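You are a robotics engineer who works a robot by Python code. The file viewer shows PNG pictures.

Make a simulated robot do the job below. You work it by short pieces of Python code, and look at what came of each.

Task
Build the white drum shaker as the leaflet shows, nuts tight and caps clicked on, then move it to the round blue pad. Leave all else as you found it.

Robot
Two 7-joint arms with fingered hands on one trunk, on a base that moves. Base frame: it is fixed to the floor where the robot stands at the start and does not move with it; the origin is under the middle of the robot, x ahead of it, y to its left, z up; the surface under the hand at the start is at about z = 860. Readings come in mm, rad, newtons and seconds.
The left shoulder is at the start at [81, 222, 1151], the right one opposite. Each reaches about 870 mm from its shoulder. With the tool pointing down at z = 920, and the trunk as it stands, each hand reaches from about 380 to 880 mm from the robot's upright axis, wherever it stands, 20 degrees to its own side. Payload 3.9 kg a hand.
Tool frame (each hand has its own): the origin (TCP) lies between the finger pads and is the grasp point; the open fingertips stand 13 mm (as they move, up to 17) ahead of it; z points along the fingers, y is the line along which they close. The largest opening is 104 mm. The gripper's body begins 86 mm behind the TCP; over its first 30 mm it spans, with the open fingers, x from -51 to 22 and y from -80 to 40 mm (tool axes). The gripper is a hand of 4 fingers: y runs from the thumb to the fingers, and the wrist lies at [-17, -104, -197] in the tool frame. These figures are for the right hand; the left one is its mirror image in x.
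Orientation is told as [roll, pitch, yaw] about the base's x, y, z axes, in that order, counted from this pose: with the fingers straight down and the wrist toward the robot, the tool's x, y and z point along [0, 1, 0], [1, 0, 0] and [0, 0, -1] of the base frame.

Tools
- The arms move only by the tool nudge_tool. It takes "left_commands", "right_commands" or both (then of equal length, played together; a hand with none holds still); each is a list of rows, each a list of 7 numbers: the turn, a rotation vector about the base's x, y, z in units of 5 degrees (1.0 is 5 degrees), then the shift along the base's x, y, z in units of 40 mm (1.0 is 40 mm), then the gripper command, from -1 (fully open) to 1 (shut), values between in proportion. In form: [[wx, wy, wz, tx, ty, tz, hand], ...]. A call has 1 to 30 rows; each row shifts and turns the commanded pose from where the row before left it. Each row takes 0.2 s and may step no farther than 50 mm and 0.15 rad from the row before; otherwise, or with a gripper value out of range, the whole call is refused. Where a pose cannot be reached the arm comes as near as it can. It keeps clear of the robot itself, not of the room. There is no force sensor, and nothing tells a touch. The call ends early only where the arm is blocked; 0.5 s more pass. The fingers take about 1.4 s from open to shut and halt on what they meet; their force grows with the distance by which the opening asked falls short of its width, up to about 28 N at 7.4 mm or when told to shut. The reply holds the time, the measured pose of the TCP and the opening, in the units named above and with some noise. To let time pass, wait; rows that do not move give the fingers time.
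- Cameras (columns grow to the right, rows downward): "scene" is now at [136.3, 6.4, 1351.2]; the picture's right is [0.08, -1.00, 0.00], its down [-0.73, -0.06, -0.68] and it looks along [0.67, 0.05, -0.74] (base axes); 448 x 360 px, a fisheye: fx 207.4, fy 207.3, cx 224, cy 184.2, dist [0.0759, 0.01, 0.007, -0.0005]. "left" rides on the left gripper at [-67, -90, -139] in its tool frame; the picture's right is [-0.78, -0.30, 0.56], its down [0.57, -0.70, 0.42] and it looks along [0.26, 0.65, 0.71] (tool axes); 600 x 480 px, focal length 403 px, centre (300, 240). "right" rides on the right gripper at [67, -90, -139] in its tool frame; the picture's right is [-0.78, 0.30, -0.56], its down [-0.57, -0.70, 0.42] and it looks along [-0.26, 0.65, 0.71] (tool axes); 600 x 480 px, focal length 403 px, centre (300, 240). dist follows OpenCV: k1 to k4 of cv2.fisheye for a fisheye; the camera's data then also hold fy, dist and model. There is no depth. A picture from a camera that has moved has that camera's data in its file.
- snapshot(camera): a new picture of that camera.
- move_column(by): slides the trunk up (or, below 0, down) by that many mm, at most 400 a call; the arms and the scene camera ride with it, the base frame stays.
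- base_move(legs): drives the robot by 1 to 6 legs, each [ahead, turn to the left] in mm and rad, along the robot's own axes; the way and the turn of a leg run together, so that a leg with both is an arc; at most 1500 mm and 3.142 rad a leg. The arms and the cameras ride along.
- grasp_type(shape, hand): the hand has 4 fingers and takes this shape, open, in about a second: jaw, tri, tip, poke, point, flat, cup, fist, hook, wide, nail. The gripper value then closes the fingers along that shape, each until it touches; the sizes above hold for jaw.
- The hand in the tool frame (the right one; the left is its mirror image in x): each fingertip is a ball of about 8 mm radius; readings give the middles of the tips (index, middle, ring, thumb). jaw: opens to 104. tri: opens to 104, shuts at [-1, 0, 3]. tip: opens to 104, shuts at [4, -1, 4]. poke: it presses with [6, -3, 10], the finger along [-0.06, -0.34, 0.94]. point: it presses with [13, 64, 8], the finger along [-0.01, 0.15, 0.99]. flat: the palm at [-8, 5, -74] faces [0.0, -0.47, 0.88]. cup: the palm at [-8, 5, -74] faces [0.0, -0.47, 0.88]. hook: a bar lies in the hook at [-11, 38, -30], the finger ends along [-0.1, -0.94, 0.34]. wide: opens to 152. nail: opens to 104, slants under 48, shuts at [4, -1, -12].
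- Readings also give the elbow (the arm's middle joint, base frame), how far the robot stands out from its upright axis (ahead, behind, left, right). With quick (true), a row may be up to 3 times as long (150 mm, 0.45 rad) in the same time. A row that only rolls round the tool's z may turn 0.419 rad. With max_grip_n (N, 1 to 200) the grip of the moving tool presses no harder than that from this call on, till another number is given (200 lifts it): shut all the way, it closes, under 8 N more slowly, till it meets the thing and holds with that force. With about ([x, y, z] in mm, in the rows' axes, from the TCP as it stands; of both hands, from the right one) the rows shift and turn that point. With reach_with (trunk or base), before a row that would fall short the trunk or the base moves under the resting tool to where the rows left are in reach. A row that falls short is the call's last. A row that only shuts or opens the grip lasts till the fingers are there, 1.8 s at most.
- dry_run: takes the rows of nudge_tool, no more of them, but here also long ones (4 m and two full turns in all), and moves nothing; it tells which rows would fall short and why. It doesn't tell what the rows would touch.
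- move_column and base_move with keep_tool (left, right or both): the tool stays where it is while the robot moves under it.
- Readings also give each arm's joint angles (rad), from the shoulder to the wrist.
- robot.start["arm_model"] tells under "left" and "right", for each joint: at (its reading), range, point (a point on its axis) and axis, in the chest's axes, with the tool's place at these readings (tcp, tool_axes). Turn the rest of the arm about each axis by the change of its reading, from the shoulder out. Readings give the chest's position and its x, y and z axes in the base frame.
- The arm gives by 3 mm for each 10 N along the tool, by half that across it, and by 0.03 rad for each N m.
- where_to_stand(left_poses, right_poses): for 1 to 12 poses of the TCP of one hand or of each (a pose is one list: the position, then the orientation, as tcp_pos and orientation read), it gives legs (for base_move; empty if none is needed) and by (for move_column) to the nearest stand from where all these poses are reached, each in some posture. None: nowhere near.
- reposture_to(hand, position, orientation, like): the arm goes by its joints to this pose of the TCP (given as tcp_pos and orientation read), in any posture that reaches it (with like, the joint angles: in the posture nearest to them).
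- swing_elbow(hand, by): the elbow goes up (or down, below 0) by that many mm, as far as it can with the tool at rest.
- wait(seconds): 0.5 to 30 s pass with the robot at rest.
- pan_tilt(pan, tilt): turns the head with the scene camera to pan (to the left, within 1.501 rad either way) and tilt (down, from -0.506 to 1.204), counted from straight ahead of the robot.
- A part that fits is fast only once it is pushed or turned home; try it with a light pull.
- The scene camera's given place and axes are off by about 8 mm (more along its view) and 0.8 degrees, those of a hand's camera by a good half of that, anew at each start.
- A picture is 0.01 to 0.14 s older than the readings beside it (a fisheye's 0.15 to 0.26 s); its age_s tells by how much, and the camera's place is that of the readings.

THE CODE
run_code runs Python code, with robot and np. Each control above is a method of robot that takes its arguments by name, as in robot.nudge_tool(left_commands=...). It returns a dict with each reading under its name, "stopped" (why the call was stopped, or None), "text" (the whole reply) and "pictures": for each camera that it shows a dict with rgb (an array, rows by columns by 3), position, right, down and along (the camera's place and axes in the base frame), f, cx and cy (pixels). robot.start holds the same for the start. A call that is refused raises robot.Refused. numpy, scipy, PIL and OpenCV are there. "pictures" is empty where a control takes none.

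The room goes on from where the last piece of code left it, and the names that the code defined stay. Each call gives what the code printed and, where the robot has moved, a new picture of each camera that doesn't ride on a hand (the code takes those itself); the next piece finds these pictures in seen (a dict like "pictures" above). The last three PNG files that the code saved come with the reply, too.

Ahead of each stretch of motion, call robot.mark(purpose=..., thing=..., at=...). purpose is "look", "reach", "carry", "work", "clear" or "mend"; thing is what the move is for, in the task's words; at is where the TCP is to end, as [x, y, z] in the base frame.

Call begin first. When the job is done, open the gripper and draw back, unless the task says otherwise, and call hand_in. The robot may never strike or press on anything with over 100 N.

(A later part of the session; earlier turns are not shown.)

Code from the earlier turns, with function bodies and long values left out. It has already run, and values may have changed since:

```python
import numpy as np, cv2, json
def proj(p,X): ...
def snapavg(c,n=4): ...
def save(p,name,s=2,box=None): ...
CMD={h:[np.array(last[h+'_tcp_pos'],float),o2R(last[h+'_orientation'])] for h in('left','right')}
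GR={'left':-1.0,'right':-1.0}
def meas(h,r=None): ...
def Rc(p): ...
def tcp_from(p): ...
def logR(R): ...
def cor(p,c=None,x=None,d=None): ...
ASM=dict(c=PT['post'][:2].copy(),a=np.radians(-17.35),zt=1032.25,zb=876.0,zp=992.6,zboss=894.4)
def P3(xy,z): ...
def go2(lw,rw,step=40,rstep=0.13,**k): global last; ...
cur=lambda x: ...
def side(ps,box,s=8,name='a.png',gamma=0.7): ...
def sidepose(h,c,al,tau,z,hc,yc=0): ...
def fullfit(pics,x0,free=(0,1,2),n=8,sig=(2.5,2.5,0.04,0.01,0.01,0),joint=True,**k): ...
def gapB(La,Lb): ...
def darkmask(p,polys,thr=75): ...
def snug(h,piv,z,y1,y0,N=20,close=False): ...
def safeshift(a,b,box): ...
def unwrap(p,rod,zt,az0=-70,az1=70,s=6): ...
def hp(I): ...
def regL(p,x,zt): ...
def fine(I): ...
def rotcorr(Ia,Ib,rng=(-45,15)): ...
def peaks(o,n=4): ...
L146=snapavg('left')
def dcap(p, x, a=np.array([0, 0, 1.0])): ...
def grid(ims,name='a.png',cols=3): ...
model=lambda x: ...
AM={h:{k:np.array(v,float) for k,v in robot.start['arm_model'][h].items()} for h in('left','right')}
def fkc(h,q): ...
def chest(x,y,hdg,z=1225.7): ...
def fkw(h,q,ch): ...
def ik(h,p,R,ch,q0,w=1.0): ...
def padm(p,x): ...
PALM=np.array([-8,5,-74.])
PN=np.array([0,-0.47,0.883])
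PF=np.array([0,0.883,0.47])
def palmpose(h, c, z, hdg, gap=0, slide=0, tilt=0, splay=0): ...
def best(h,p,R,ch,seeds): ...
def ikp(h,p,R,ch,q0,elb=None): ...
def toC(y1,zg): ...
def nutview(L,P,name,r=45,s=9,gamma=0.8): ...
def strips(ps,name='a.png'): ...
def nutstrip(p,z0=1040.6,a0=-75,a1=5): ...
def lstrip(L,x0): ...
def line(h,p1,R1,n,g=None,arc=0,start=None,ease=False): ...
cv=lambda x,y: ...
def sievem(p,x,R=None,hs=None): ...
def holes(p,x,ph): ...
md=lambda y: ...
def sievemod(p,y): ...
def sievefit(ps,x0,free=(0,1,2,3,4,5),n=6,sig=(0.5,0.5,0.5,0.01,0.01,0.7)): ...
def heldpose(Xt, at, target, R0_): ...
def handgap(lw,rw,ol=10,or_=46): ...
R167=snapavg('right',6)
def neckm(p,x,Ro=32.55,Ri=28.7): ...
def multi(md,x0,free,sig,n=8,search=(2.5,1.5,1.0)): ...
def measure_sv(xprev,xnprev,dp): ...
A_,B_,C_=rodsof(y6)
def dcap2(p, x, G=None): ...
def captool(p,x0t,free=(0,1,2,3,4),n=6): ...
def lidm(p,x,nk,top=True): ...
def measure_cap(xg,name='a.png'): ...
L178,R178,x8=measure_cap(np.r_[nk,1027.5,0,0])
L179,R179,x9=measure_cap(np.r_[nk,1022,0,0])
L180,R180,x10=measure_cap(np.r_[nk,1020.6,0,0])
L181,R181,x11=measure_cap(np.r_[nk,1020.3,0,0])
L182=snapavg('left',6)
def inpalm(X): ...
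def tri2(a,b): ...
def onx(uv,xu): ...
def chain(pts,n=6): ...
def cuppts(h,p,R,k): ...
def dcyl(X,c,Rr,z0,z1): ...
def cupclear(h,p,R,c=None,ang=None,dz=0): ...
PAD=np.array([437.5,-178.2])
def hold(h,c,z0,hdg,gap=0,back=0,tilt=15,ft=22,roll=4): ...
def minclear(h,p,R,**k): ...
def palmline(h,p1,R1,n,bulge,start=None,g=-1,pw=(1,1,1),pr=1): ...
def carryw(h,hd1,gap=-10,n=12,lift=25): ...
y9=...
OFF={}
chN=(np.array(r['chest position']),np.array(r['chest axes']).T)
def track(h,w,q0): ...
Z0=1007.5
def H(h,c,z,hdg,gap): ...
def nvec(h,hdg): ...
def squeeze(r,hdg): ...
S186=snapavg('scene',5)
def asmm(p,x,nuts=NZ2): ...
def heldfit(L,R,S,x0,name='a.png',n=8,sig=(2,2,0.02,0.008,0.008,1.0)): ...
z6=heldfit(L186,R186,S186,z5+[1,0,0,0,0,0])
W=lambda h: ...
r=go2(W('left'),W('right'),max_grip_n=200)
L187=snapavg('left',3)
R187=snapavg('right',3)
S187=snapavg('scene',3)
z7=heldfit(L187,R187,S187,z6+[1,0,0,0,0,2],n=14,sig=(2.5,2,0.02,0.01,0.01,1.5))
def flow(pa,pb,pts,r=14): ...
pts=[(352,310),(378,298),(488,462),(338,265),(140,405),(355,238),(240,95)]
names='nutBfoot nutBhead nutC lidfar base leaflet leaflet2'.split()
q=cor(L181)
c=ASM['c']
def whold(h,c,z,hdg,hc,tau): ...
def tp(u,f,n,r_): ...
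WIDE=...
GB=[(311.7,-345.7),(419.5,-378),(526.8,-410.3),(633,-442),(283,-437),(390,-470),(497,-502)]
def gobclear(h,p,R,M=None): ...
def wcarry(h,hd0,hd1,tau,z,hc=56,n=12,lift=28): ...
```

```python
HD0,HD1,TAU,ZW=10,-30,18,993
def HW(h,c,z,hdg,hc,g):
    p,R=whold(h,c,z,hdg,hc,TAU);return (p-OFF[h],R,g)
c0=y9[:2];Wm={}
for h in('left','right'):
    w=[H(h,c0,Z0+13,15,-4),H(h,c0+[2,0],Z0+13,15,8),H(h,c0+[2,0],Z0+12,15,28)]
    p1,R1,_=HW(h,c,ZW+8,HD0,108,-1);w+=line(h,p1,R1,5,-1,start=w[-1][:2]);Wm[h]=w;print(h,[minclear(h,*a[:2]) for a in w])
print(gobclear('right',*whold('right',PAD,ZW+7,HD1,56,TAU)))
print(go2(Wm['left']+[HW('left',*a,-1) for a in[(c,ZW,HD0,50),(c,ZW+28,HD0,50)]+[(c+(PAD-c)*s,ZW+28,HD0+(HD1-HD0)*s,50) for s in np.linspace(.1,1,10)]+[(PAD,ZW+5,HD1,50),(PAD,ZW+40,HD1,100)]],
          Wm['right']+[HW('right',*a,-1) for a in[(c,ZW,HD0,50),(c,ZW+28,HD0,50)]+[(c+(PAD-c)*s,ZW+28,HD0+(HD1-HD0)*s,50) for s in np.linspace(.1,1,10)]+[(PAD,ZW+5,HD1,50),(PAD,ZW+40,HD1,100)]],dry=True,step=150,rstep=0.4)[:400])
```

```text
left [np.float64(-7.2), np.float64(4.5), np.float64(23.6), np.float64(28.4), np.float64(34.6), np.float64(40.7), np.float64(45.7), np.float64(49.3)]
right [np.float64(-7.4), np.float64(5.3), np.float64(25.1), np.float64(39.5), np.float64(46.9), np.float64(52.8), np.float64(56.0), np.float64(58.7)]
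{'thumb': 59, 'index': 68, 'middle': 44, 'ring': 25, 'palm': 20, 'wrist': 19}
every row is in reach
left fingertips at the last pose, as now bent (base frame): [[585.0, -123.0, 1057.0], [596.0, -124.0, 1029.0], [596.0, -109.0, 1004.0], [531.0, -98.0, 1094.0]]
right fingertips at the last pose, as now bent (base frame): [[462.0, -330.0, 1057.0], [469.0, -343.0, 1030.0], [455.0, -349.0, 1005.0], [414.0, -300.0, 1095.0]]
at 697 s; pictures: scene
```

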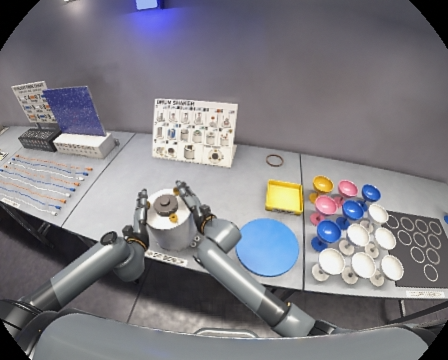

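```python
robot.mark(purpose='mend',thing='white drum shaker',at=whold('right',c,ZW,HD0,56,TAU)[0].tolist())
r=go2(Wm['left'],Wm['right'],rstep=0.145,max_grip_n=200)
last=robot.grasp_type(shape='wide',hand='left');last=robot.grasp_type(shape='wide',hand='right');r=last;GR['left']=GR['right']=-1
print(r['left_fingertips'],r['right_fingertips'],r['left_opening'],r['right_opening'],r['left_joint angles'],r['right_joint angles'])
L188=snapavg('left',4);R188=snapavg('right',4);S188=snapavg('scene',5)
z8=heldfit(L188,R188,S188,z7,n=4,sig=(1.5,1.5,0.01,0.003,0.003,0.3),name='d.png')
for h,p in(('left',L188),('right',R188)):
    t,Q=tcp_from(p);t=t+Rc(p)@p['dp'][:3];print(h,t-CMD[h][0],meas(h)[0]-CMD[h][0],OFF[h])
save(L188,'a.png',s=1.7);save(R188,'b.png',s=1.7);save(S188,'c.png',s=6,box=(80,150,270,290))
```

```text
left pos [ 503.8  258.3 1000.6] ori [-1.265, -0.005, 0.177] open 59.3 err [-1.02 -0.68  1.26] rerr 0.010
right pos [ 542.1   46.6 1001.1] ori [1.258, -0.002, 0.175] open 57.6 err [-0.55 -0.56 -1.77] rerr 0.002
[[-14.7, 83.1, -15.9], [11.2, 83.6, -12.4], [37.4, 83.7, -17.0], [-1.1, -84.1, -13.9]] [[15.5, 83.2, -14.3], [-10.7, 85.4, -12.8], [-36.9, 84.5, -16.8], [5.9, -79.6, -10.1]] 151.9 144.6 [-0.501, 0.932, 0.127, 1.943, 2.269, -0.496, -0.068] [0.808, 0.689, -1.414, 1.574, 0.571, 0.188, 1.772]
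[(30533, [522.266, 153.42, -0.54, 0.003, -0.002, -0.429]), (30513, [522.346, 153.507, -0.543, 0.003, -0.003, -0.435]), (30463, [522.431, 153.886, -0.551, 0.003, -0.004, -0.442])]
  joint n 1300 inl 906 [[1.6, 0.7, 1.1, -1.0, 1.0, 0.9], [-1.6, 0.2, 0.8, -0.5, -1.1, -0.3], [-0.4, 0.0, 0.4, -0.0, -0.8, -0.2]]
foot [521.92 153.49] dz 0.8 tilt deg [-0.04  0.05] ang -31.13357862035633 at grip [ 521.81  153.62 1008.25]
left axis point in palm [ 46.4  74.8 155. ]
right axis point in palm [ 48.7  75.3 156.6]
left [ 0.31 -1.76  1.82] [-0.92 -0.78  1.36] [-0.8   0.94  1.66]
right [-0.14  1.14 -2.32] [-0.55 -0.26 -1.97] [-1.12  0.05 -1.87]
at 702 s; pictures: scene, a.png, b.png, c.png
```

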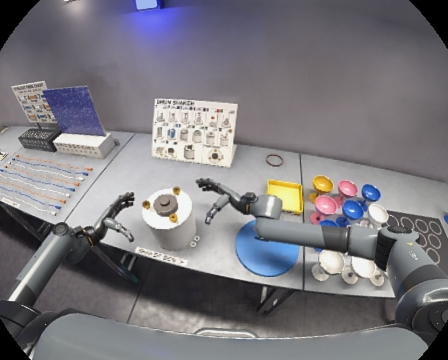

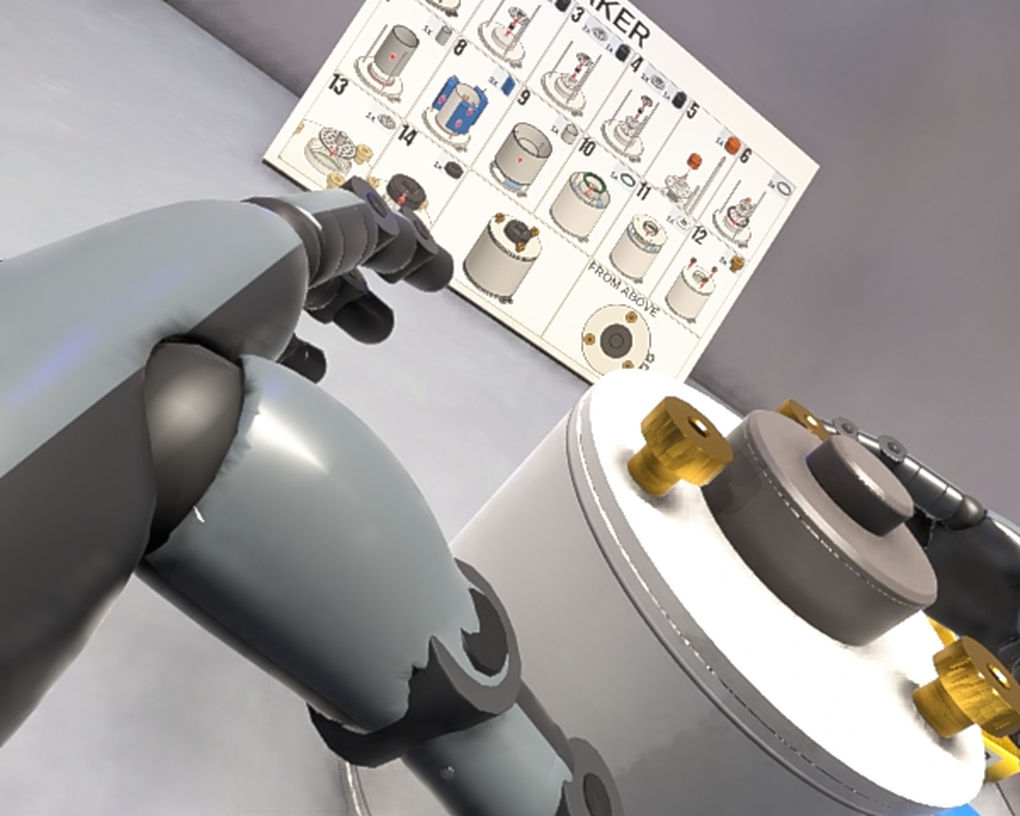

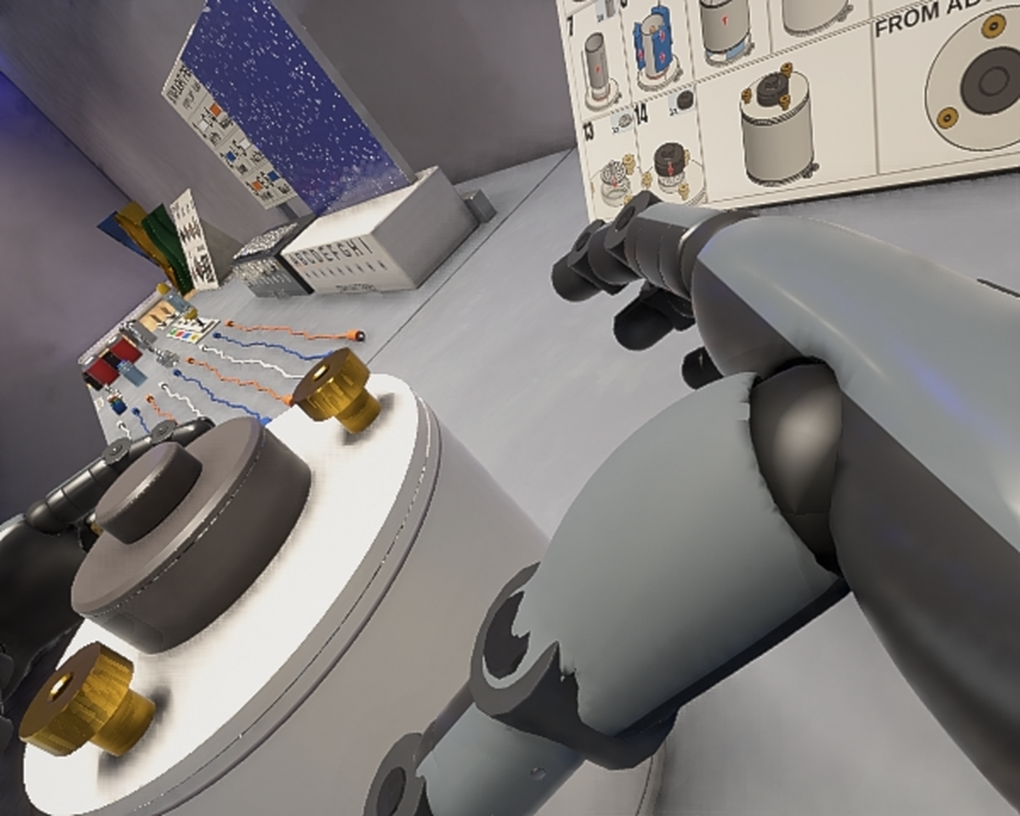

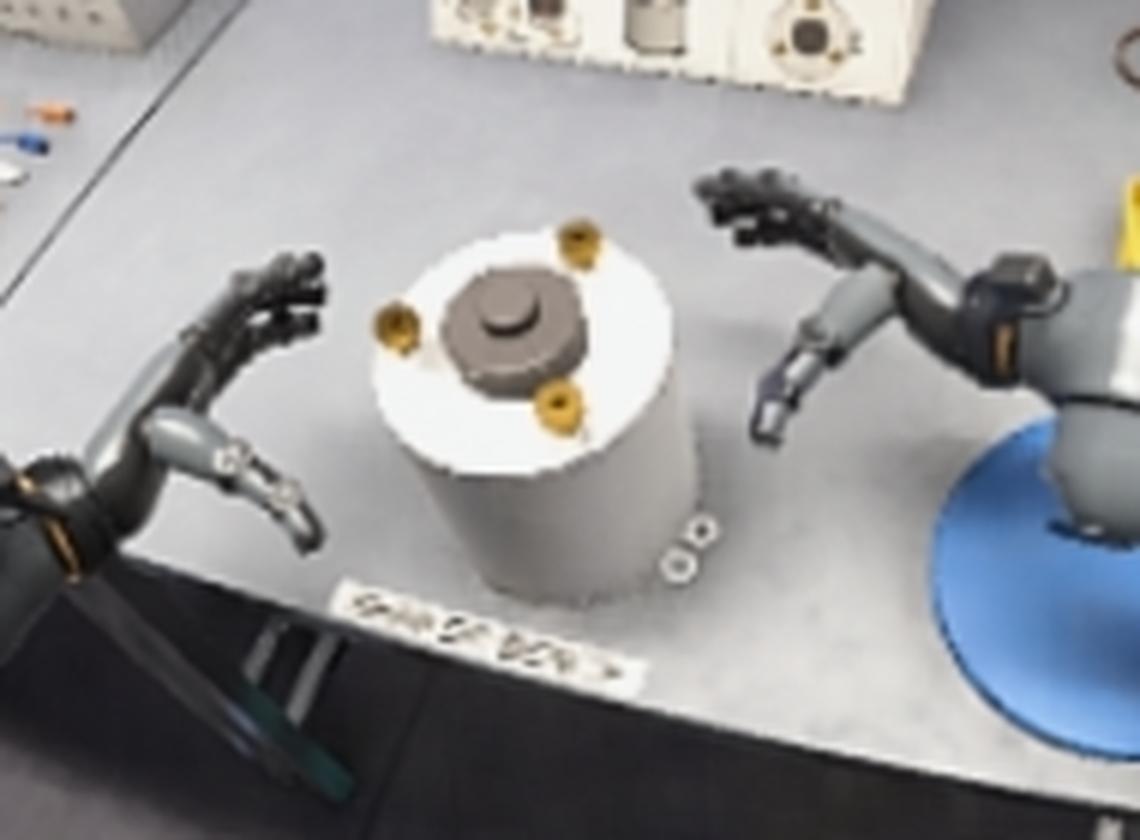

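```python
ASM['c']=np.array([522.2,153.5]);c=ASM['c'];OFF={'left':np.array([-0.5,-0.7,1.6]),'right':np.array([-0.5,0.3,-2.0])}
def gw(mm): return 1-2*mm/152
W=lambda h:[HW(h,c,ZW+dz,HD0,hc,gw(112)) for hc,dz in((96,4),(85,1),(76,0),(71,0))]
r=go2(W('left'),W('right'),max_grip_n=200)
def contacts(r,c,hdg):
    for h in('left','right'):
        p,R=meas(h,r);T=p+np.array(r[h+'_fingertips'])@R.T;d=T[:,:2]-c;e=p-CMD[h][0]-OFF[h];ax=hdg+(90 if h=='left' else -90)
        print(h,'open',r[h+'_opening'],'gives %.1f side %.1f dz %.1f'%(-e@nvec(h,hdg),e@[np.cos(np.radians(hdg)),np.sin(np.radians(hdg)),0],e[2]),'rot',(logR(R@CMD[h][1].T)*100).round(1),'\n   radius',np.linalg.norm(d,axis=1).round(1),'angle',((np.degrees(np.arctan2(d[:,1],d[:,0]))-ax+180)%360-180).round(0),'z',T[:,2].round(0),'\n  ',r[h+'_fingertips'])
contacts(r,c,HD0)
L189=snapavg('left',3);R189=snapavg('right',3);S189=snapavg('scene',4)
save(L189,'a.png',s=1.7);save(R189,'b.png',s=1.7);save(S189,'c.png',s=6,box=(80,150,270,290))
```

```text
left pos [510.5 224.8 992.1] ori [-1.265, -0.005, 0.177] open 114.1 err [0.13 0.68 0.7 ] rerr 0.010
right pos [534.7  82.2 992.7] ori [1.258, -0.002, 0.175] open 112.7 err [-0.33 -1.08 -2.3 ] rerr 0.002
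left open 114.1 gives 1.2 side 0.9 dz -0.9 rot [-0.7 -0.6  0.2] 
   radius [ 92.5  98.9 106.8  96.4] angle [-44. -41. -38.  40.] z [1004.  981.  960.  992.] 
   [[-13.0, 63.0, 1.6], [11.2, 63.7, 0.9], [34.4, 64.3, -1.8], [0.5, -63.2, -1.3]]
right open 112.7 gives 1.4 side -0.1 dz -0.3 rot [ 0.2 -0.2  0. ] 
   radius [ 92.1  97.5 106.3  99.5] angle [ 43.  41.  37. -41.] z [1005.  981.  960.  993.] 
   [[13.6, 63.2, 1.2], [-11.3, 63.5, 1.9], [-34.9, 63.9, -1.9], [-0.2, -65.8, -2.2]]
at 704 s; pictures: scene, a.png, b.png, c.png
```

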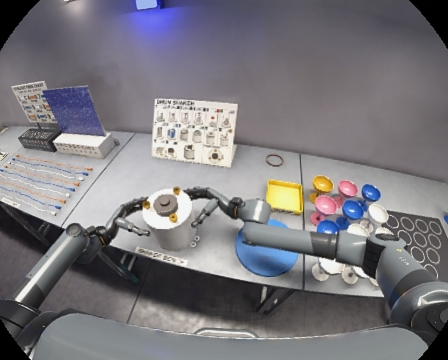

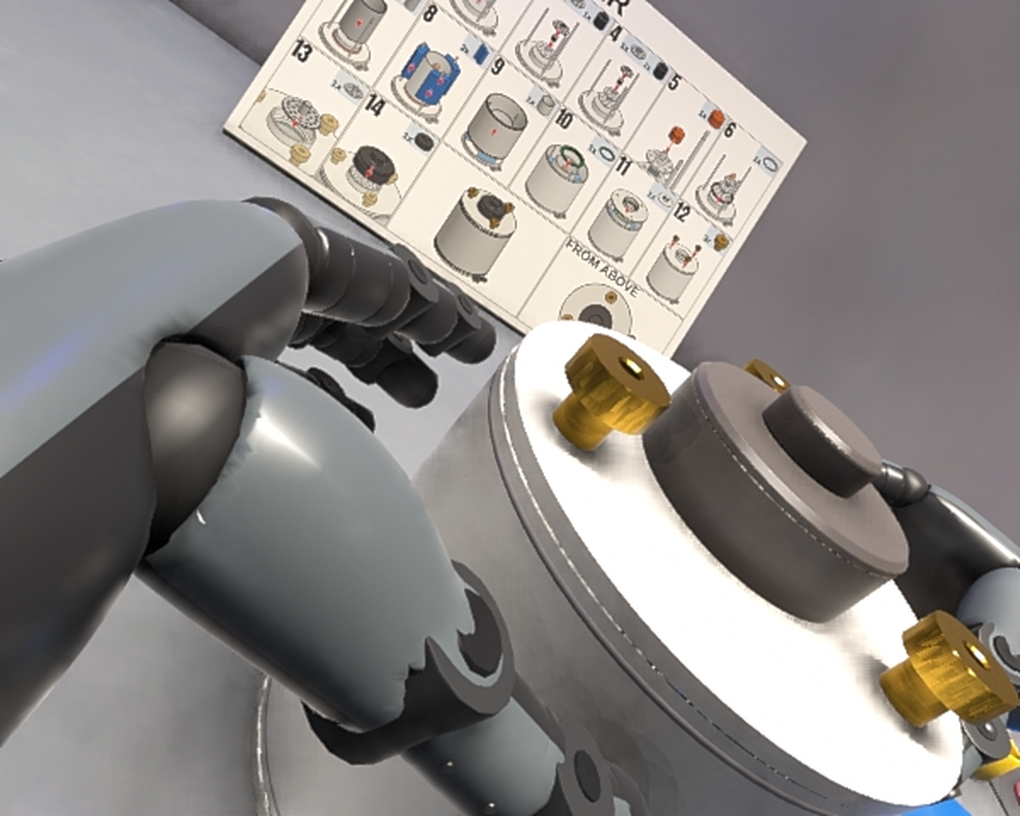

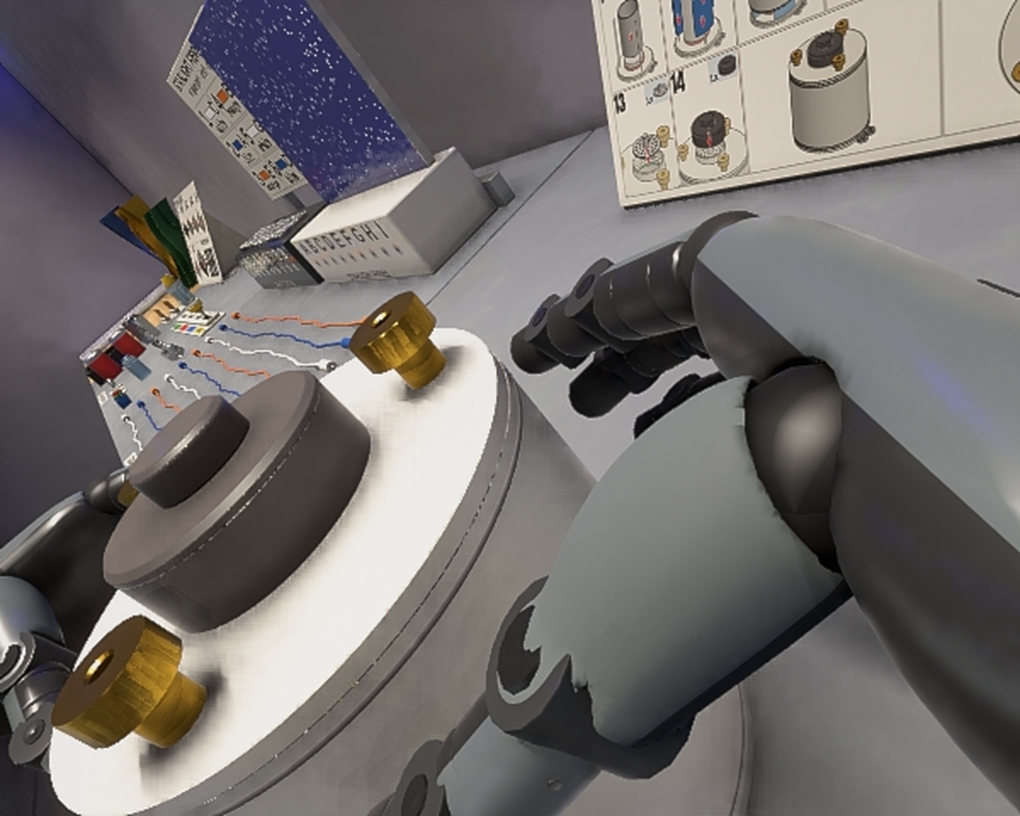

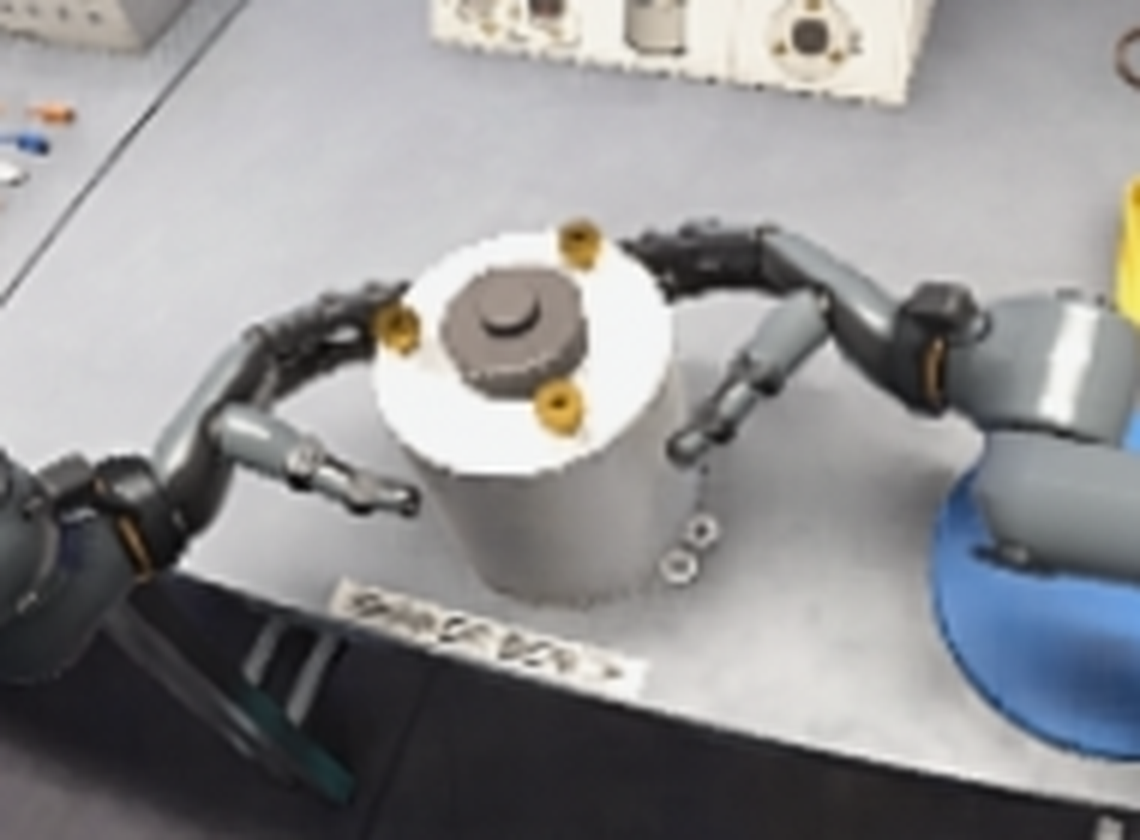

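```python
HC=47
W=lambda h:[HW(h,c,ZW-1,HD0,hc,g) for hc,g in((64,gw(112)),(59,gw(112)),(55,gw(112)),(52,gw(106)),(49,gw(96)),(HC,gw(84)),(HC,1),(HC,1),(HC,1))]
r=go2(W('left'),W('right'),max_grip_n=200);contacts(r,c,HD0)
L190=snapavg('left',3);R190=snapavg('right',3);S190=snapavg('scene',4)
z9=heldfit(L190,R190,S190,z8,n=6,sig=(2,2,0.02,0.004,0.004,0.3),name='a.png');contacts(r,z9[:2],HD0)
save(L190,'b.png',s=1.7);save(S190,'c.png',s=6,box=(80,150,270,290))
```

```text
!!! SHORT
time_s: 705.4
left_tcp_pos: [517.1, 224.0, 988.8]
left_orientation: [-1.253, 0.015, 0.223]
left_opening: 104.8
left_shape: wide
left_fingertips: [[-12.6, 61.4, 0.9], [10.5, 56.4, 3.2], [34.2, 51.4, 0.3], [0.9, -60.3, 1.3]]
left_joint angles: [-0.443, 0.984, -0.019, 1.995, 2.187, -0.297, 0.028]
left_elbow: [59.2, 473.0, 1175.7]
right_tcp_pos: [541.2, 79.6, 990.1]
right_orientation: [1.252, 0.021, 0.149]
right_opening: 85.6
right_shape: wide
right_fingertips: [[10.2, 40.8, 6.0], [-11.2, 46.2, 4.2], [-34.0, 47.4, 0.0], [-0.4, -34.8, 5.7]]
right_joint angles: [0.745, 0.586, -1.346, 1.548, 0.564, 0.086, 1.723]
right_elbow: [230.5, -357.4, 1152.6]
left joints allow a turn about the tool's z of: [3.142, -0.524]
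right joints allow a turn about the tool's z of: [2.443, -1.222]
trunk travel left (down, up): [-779.0, 161.0]
robot x, y, heading: [3.7, 16.0, -0.152]
stands out: [608.0, 244.0, 534.0, 399.0]
chest position: [1.2, 15.4, 1327.3]
chest axes: [[0.9888, -0.149, -0.0007], [0.149, 0.9888, 0.0001], [0.0006, -0.0002, 1.0]]
head pan, tilt: [0.077, 0.829]
stopped in row 7 (right hand): the arm was blocked; the commanded pose is now the measured one
left open 104.8 gives 0.6 side 0.6 dz -1.6 rot [0. 0. 0.] 
   radius [ 97.2  96.9 101.1  85. ] angle [-45. -41. -35.  39.] z [1000.  977.  955.  988.] 
   [[-12.6, 61.4, 0.9], [10.5, 56.4, 3.2], [34.2, 51.4, 0.3], [0.9, -60.3, 1.3]]
right open 85.6 gives 0.4 side 0.4 dz 2.0 rot [0. 0. 0.] 
   radius [ 82.9  92.6 102.3  75.6] angle [ 35.  34.  31. -22.] z [997. 977. 957. 989.] 
   [[10.2, 40.8, 6.0], [-11.2, 46.2, 4.2], [-34.0, 47.4, 0.0], [-0.4, -34.8, 5.7]]
[(15950, [527.068, 148.254, -0.546, -0.019, 0.027, 2.585]), (15251, [529.951, 148.806, -0.544, -0.04, 0.023, 2.092]), (14042, [525.778, 153.215, -0.546, -0.024, 0.009, 1.079])]
  joint n 606 inl 391 [[0.6, -0.4, 0.1, -0.6, -0.8, 0.5], [-0.6, 0.1, 0.2, -0.3, 0.4, -1.4], [0.1, 0.5, 0.4, -1.0, 0.8, -0.2]]
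foot [527.46 148.47] dz 3.1 tilt deg [-1.15  1.48] ang -31.228601422346408 at grip [ 524.55  152.22 1010.53]
left axis point in palm [ 52.5  53.1 129.8]
right axis point in palm [ 50.8  53.3 128.5]
left open 104.8 gives 0.6 side 0.6 dz -1.6 rot [0. 0. 0.] 
   radius [ 98.5  98.8 103.7  92.2] angle [-41. -37. -31.  38.] z [1000.  977.  955.  988.] 
   [[-12.6, 61.4, 0.9], [10.5, 56.4, 3.2], [34.2, 51.4, 0.3], [0.9, -60.3, 1.3]]
right open 85.6 gives 0.4 side 0.4 dz 2.0 rot [0. 0. 0.] 
   radius [75.6 85.3 95.1 72.1] angle [ 34.  34.  30. -27.] z [997. 977. 957. 989.] 
   [[10.2, 40.8, 6.0], [-11.2, 46.2, 4.2], [-34.0, 47.4, 0.0], [-0.4, -34.8, 5.7]]
at 707 s; pictures: scene, a.png, b.png, c.png
```

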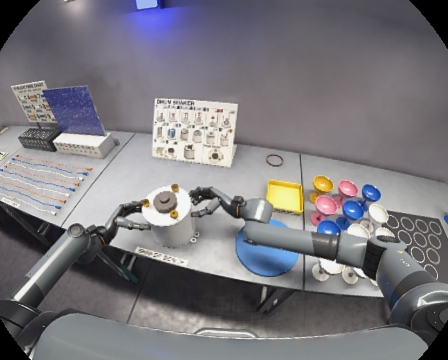

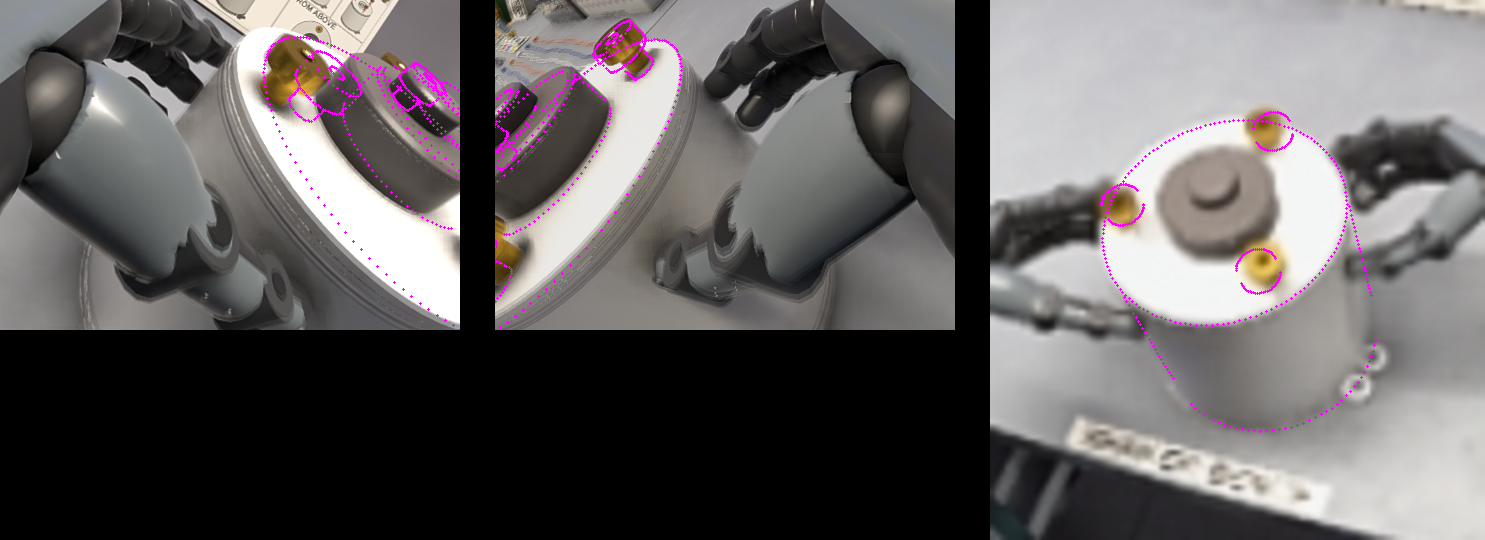

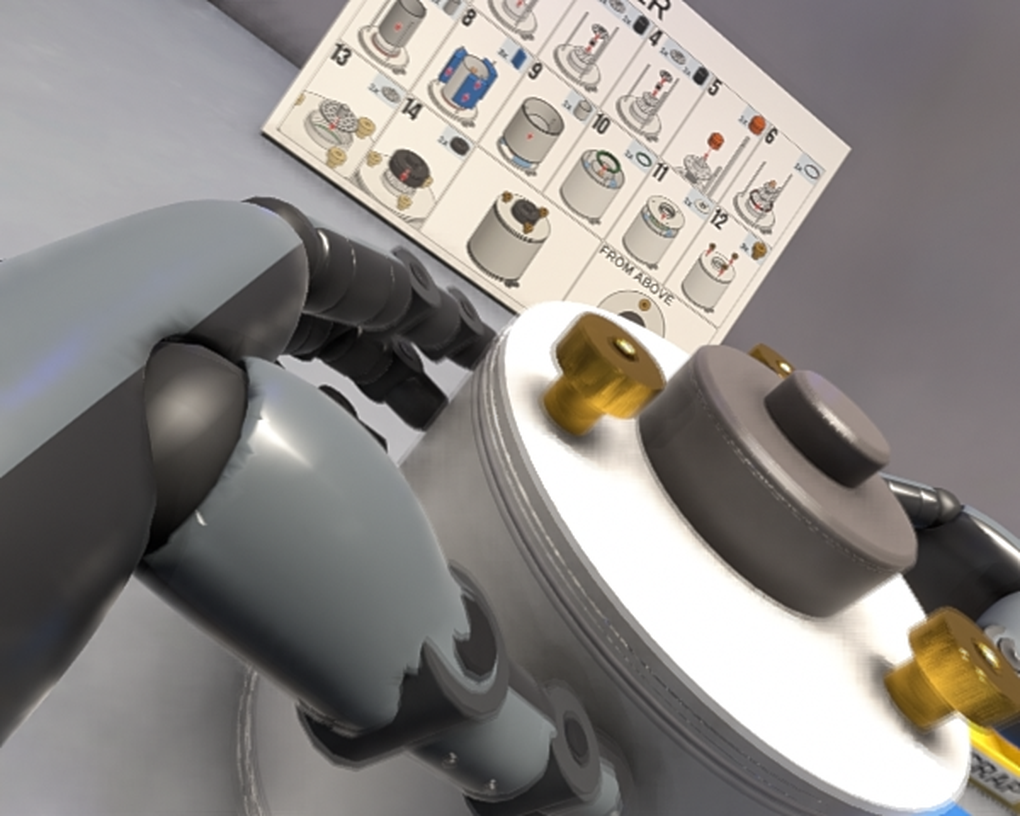

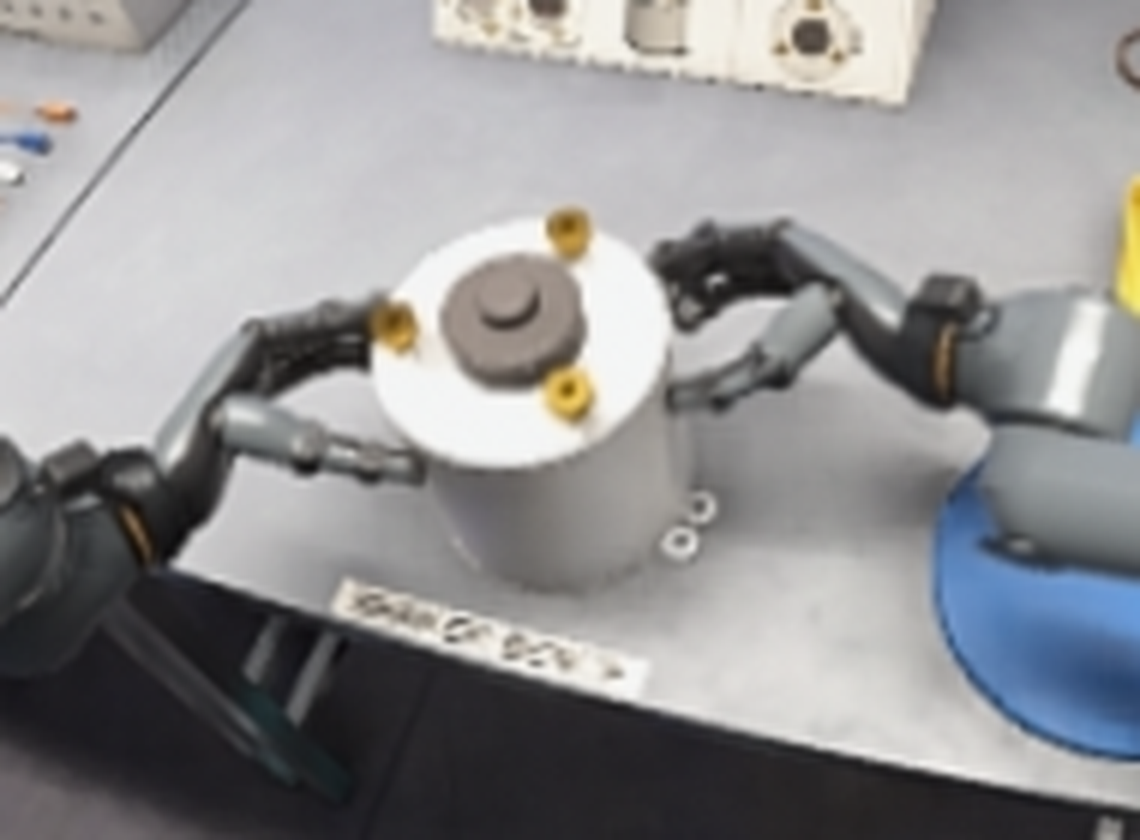

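```python
s_=robot.snapshot(camera='scene');print(s_['text'])
L191=snapavg('left',3);R191=snapavg('right',3);S191=snapavg('scene',4)
save(L191,'a.png',s=1.7);save(R191,'b.png',s=1.7);save(S191,'c.png',s=6,box=(80,150,270,290))
for p in(L191,R191):print(tcp_from(p)[0])
```

```text
taken
[516.54 236.68 986.52]
[549.05  66.01 985.64]
at 712 s; pictures: a.png, b.png, c.png
```

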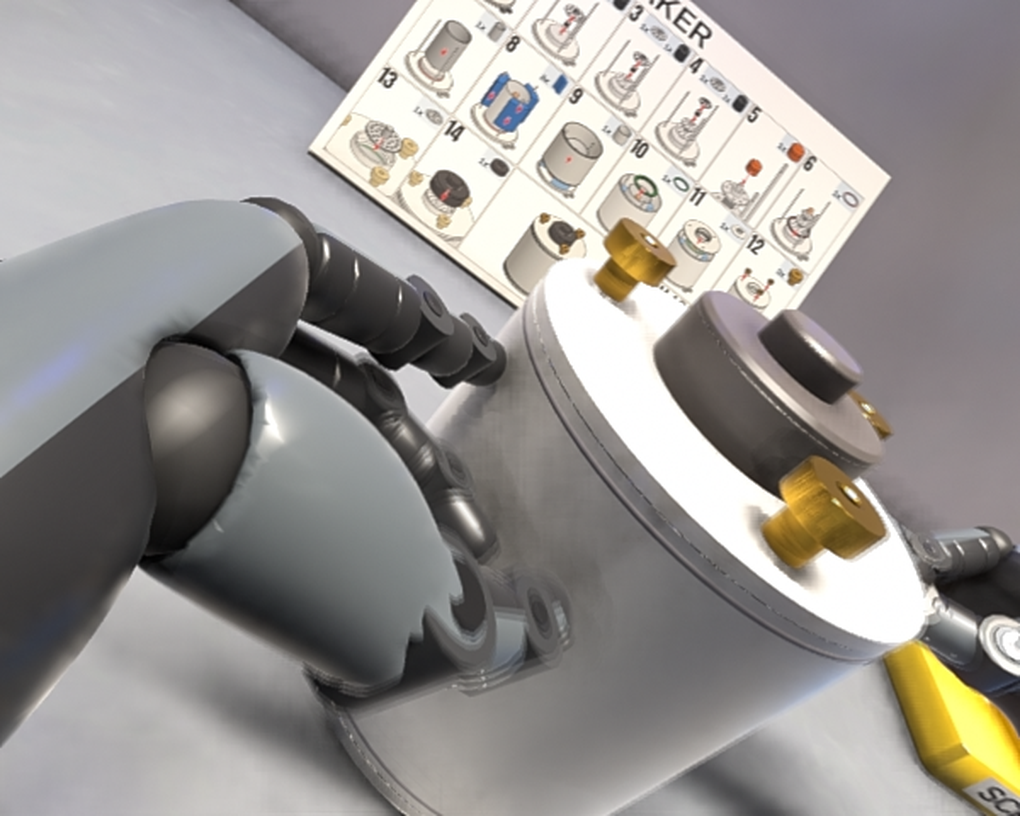

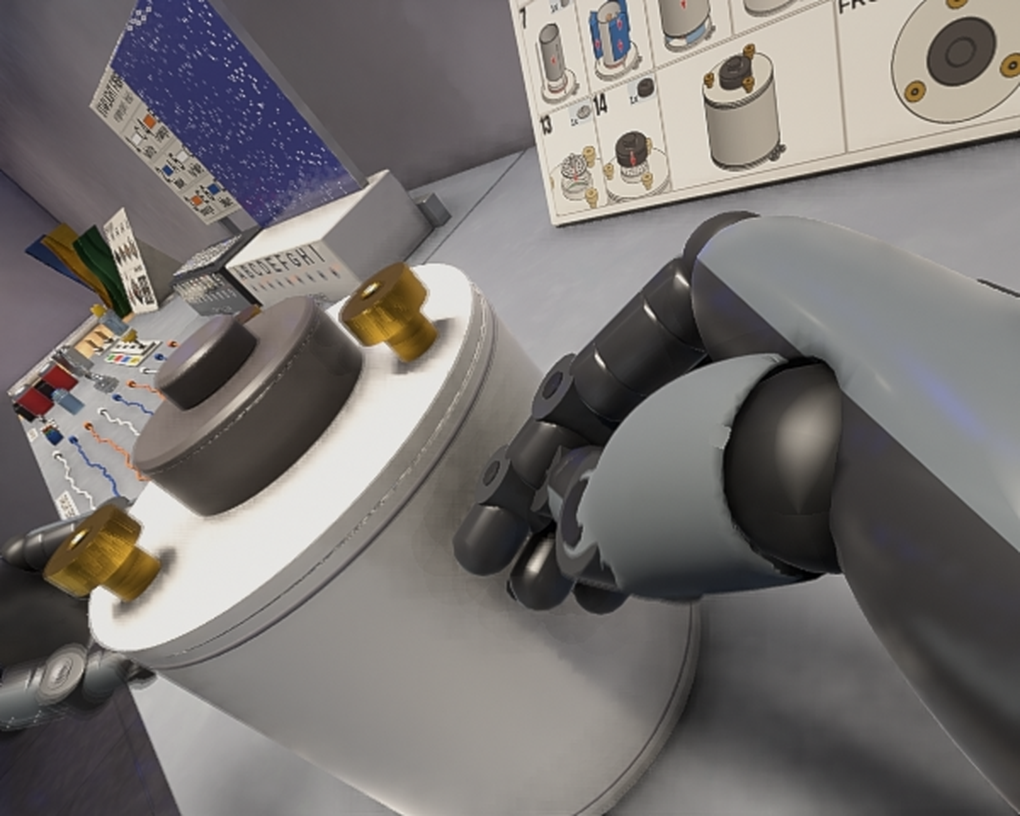

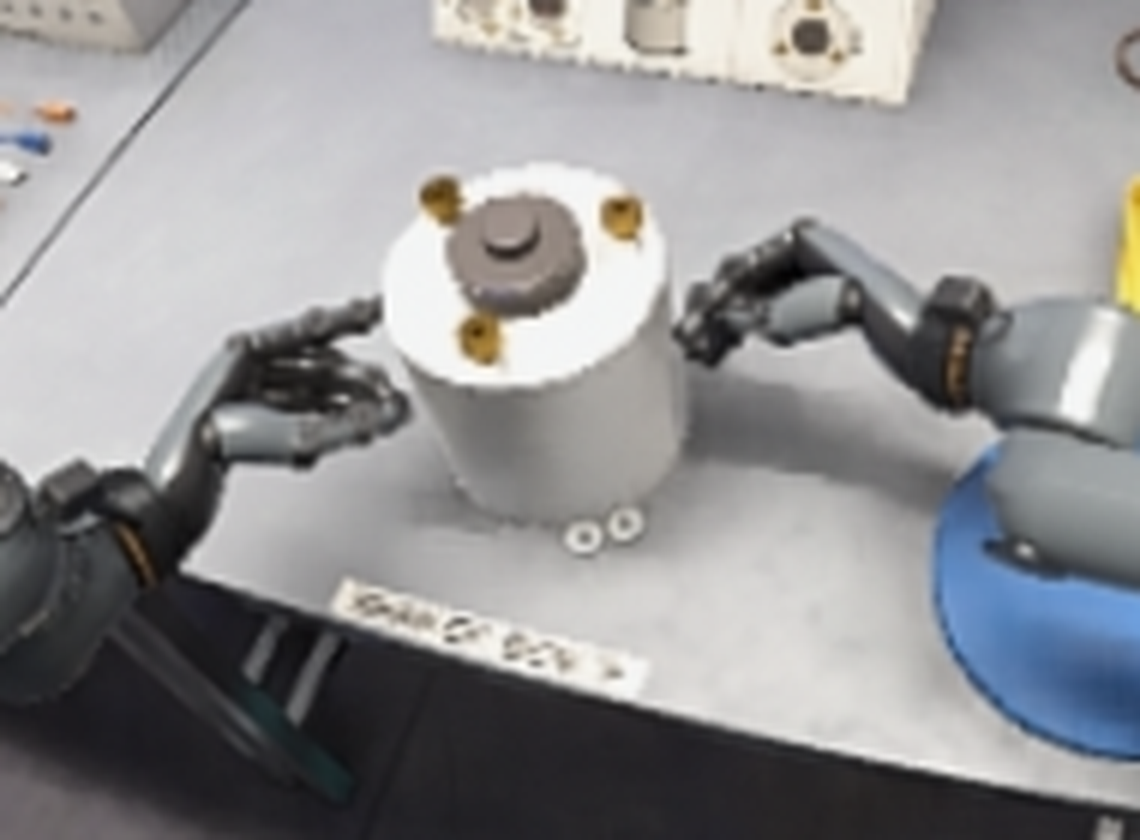

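```python
last=robot.wait(seconds=0.5);r=last;print(r['text'])
L192=snapavg('left',3);R192=snapavg('right',3);S192=snapavg('scene',4)
save(L192,'a.png',s=1.7);save(R192,'b.png',s=1.7);save(S192,'c.png',s=6,box=(80,150,270,290))
```

```text
time_s: 715.0
left_tcp_pos: [516.1, 238.3, 987.3]
left_orientation: [-1.257, 0.013, 0.28]
left_opening: 14.2
left_shape: wide
left_fingertips: [[-9.9, 40.3, 3.8], [11.0, 1.8, 2.5], [31.3, 18.1, 0.4], [-3.8, 4.3, -0.9]]
left_joint angles: [-0.475, 0.972, -0.002, 2.005, 2.18, -0.253, 0.038]
left_elbow: [53.2, 467.2, 1176.4]
right_tcp_pos: [548.3, 66.9, 985.7]
right_orientation: [1.244, 0.023, 0.093]
right_opening: 0.0
right_shape: wide
right_fingertips: [[5.7, -5.0, -0.9], [-10.4, -4.9, -1.3], [-29.8, 4.0, 0.0], [0.5, 24.6, -11.3]]
right_joint angles: [0.679, 0.592, -1.276, 1.564, 0.545, 0.038, 1.696]
right_elbow: [213.9, -361.7, 1139.6]
trunk travel left (down, up): [-779.0, 161.0]
robot x, y, heading: [3.7, 16.1, -0.152]
stands out: [597.0, 244.0, 533.0, 406.0]
chest position: [-0.2, 16.8, 1327.1]
chest axes: [[0.9889, -0.1487, 0.0004], [0.1487, 0.9889, -0.0012], [-0.0002, 0.0012, 1.0]]
head pan, tilt: [0.077, 0.829]
at 717 s; pictures: scene, a.png, b.png, c.png
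```

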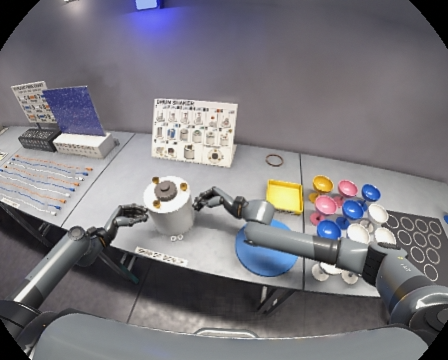

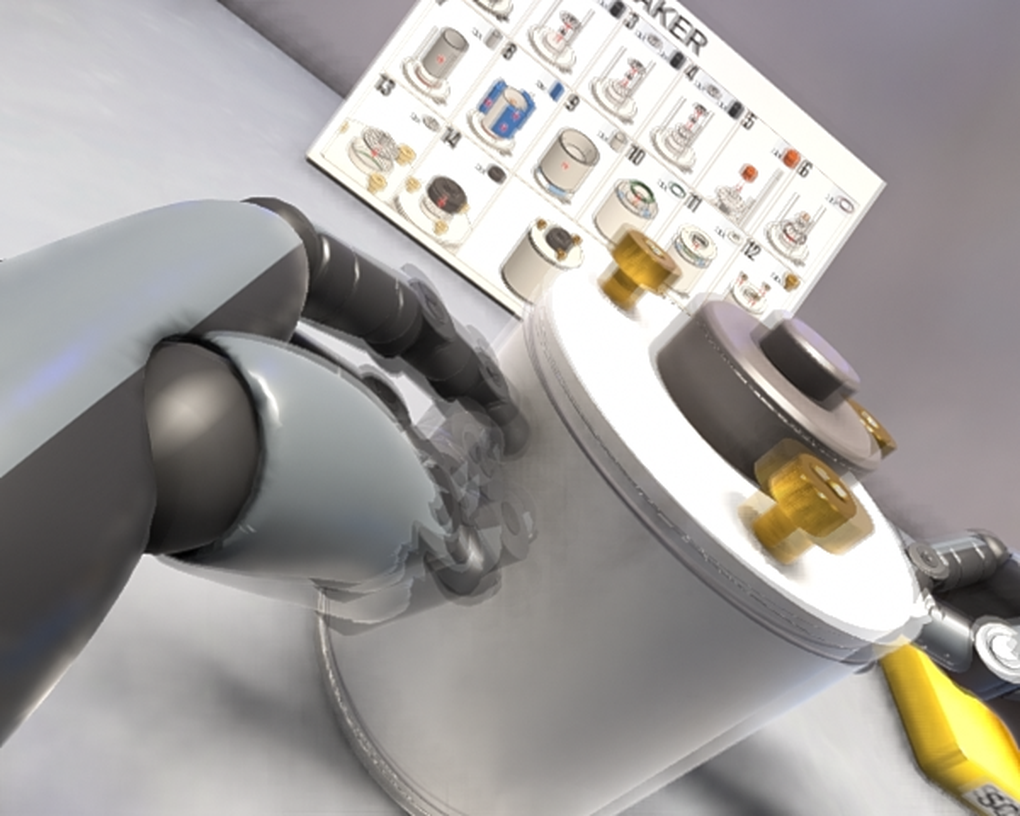

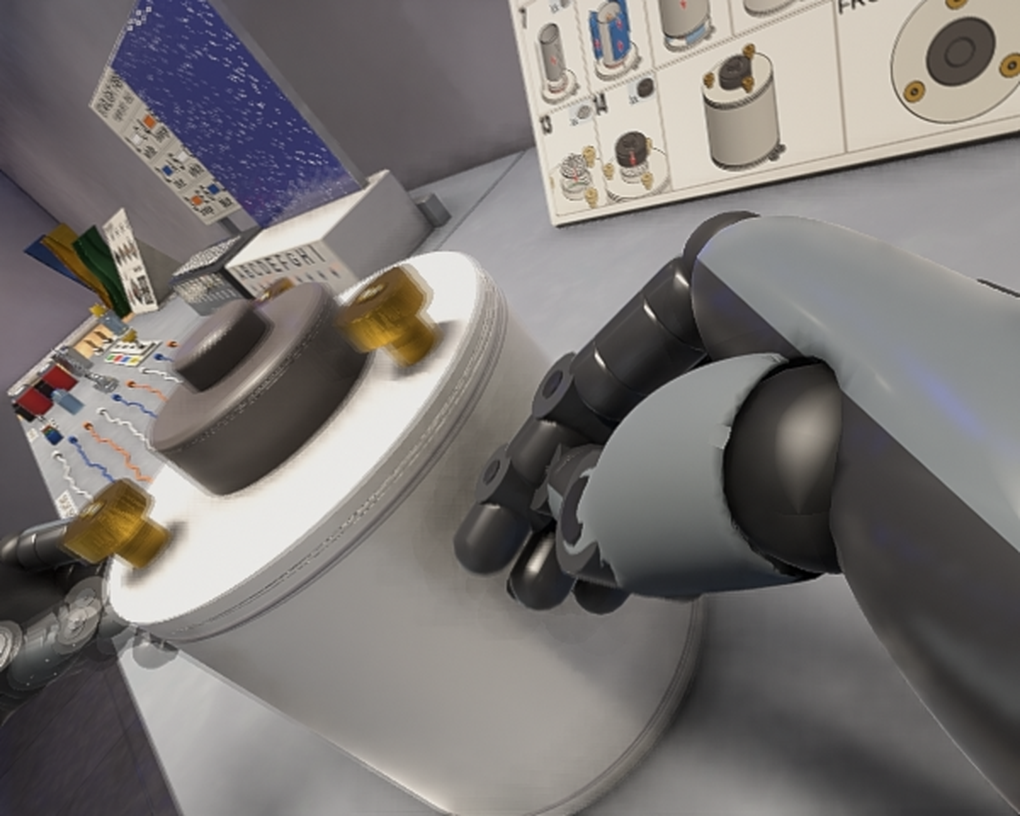

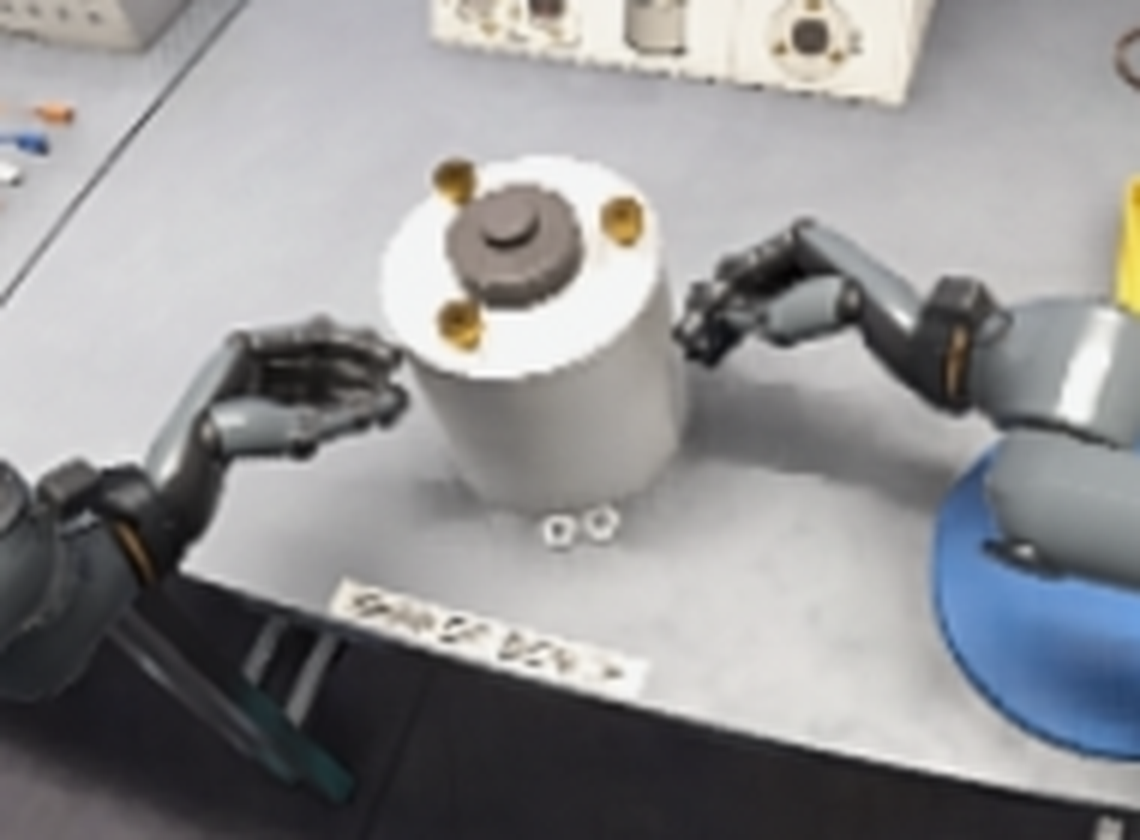

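```python
for h in('left','right'):CMD[h]=list(meas(h,r));GR[h]=1
W=lambda h:[(CMD[h][0]-nvec(h,10)*20+[0,0,2],CMD[h][1],1),(CMD[h][0]-nvec(h,10)*36+[0,0,4],CMD[h][1],gw(110)),(CMD[h][0]-nvec(h,10)*36+[0,0,4],CMD[h][1],gw(110))]
robot.mark(purpose='mend',thing='white drum shaker',at=W('right')[-1][0].tolist())
r=go2(W('left'),W('right'),max_grip_n=200);print(r['left_fingertips'],r['right_fingertips'],r['left_joint angles'],r['right_joint angles'])
L193=snapavg('left',3);R193=snapavg('right',3);S193=snapavg('scene',5)
save(L193,'a.png',s=1.7);save(R193,'b.png',s=1.7);save(S193,'c.png',s=6,box=(80,150,270,290))
```

```text
left pos [511.2 269.7 990.8] ori [-1.254, 0.014, 0.272] open 109.7 err [ 1.35 -4.05 -0.5 ] rerr 0.009
right pos [553.   29.5 989.4] ori [1.246, 0.023, 0.093] open 110.1 err [-1.55 -1.95 -0.3 ] rerr 0.002
[[-13.3, 62.4, 1.3], [10.4, 63.2, 3.0], [34.2, 62.7, -1.0], [-0.5, -62.7, -0.4]] [[13.1, 61.9, 2.2], [-11.0, 63.2, 1.7], [-34.6, 61.8, -0.5], [0.0, -62.8, 0.4]] [-0.525, 0.918, 0.117, 1.962, 2.199, -0.396, 0.0] [0.733, 0.691, -1.332, 1.581, 0.585, 0.115, 1.731]
at 718 s; pictures: scene, a.png, b.png, c.png
```

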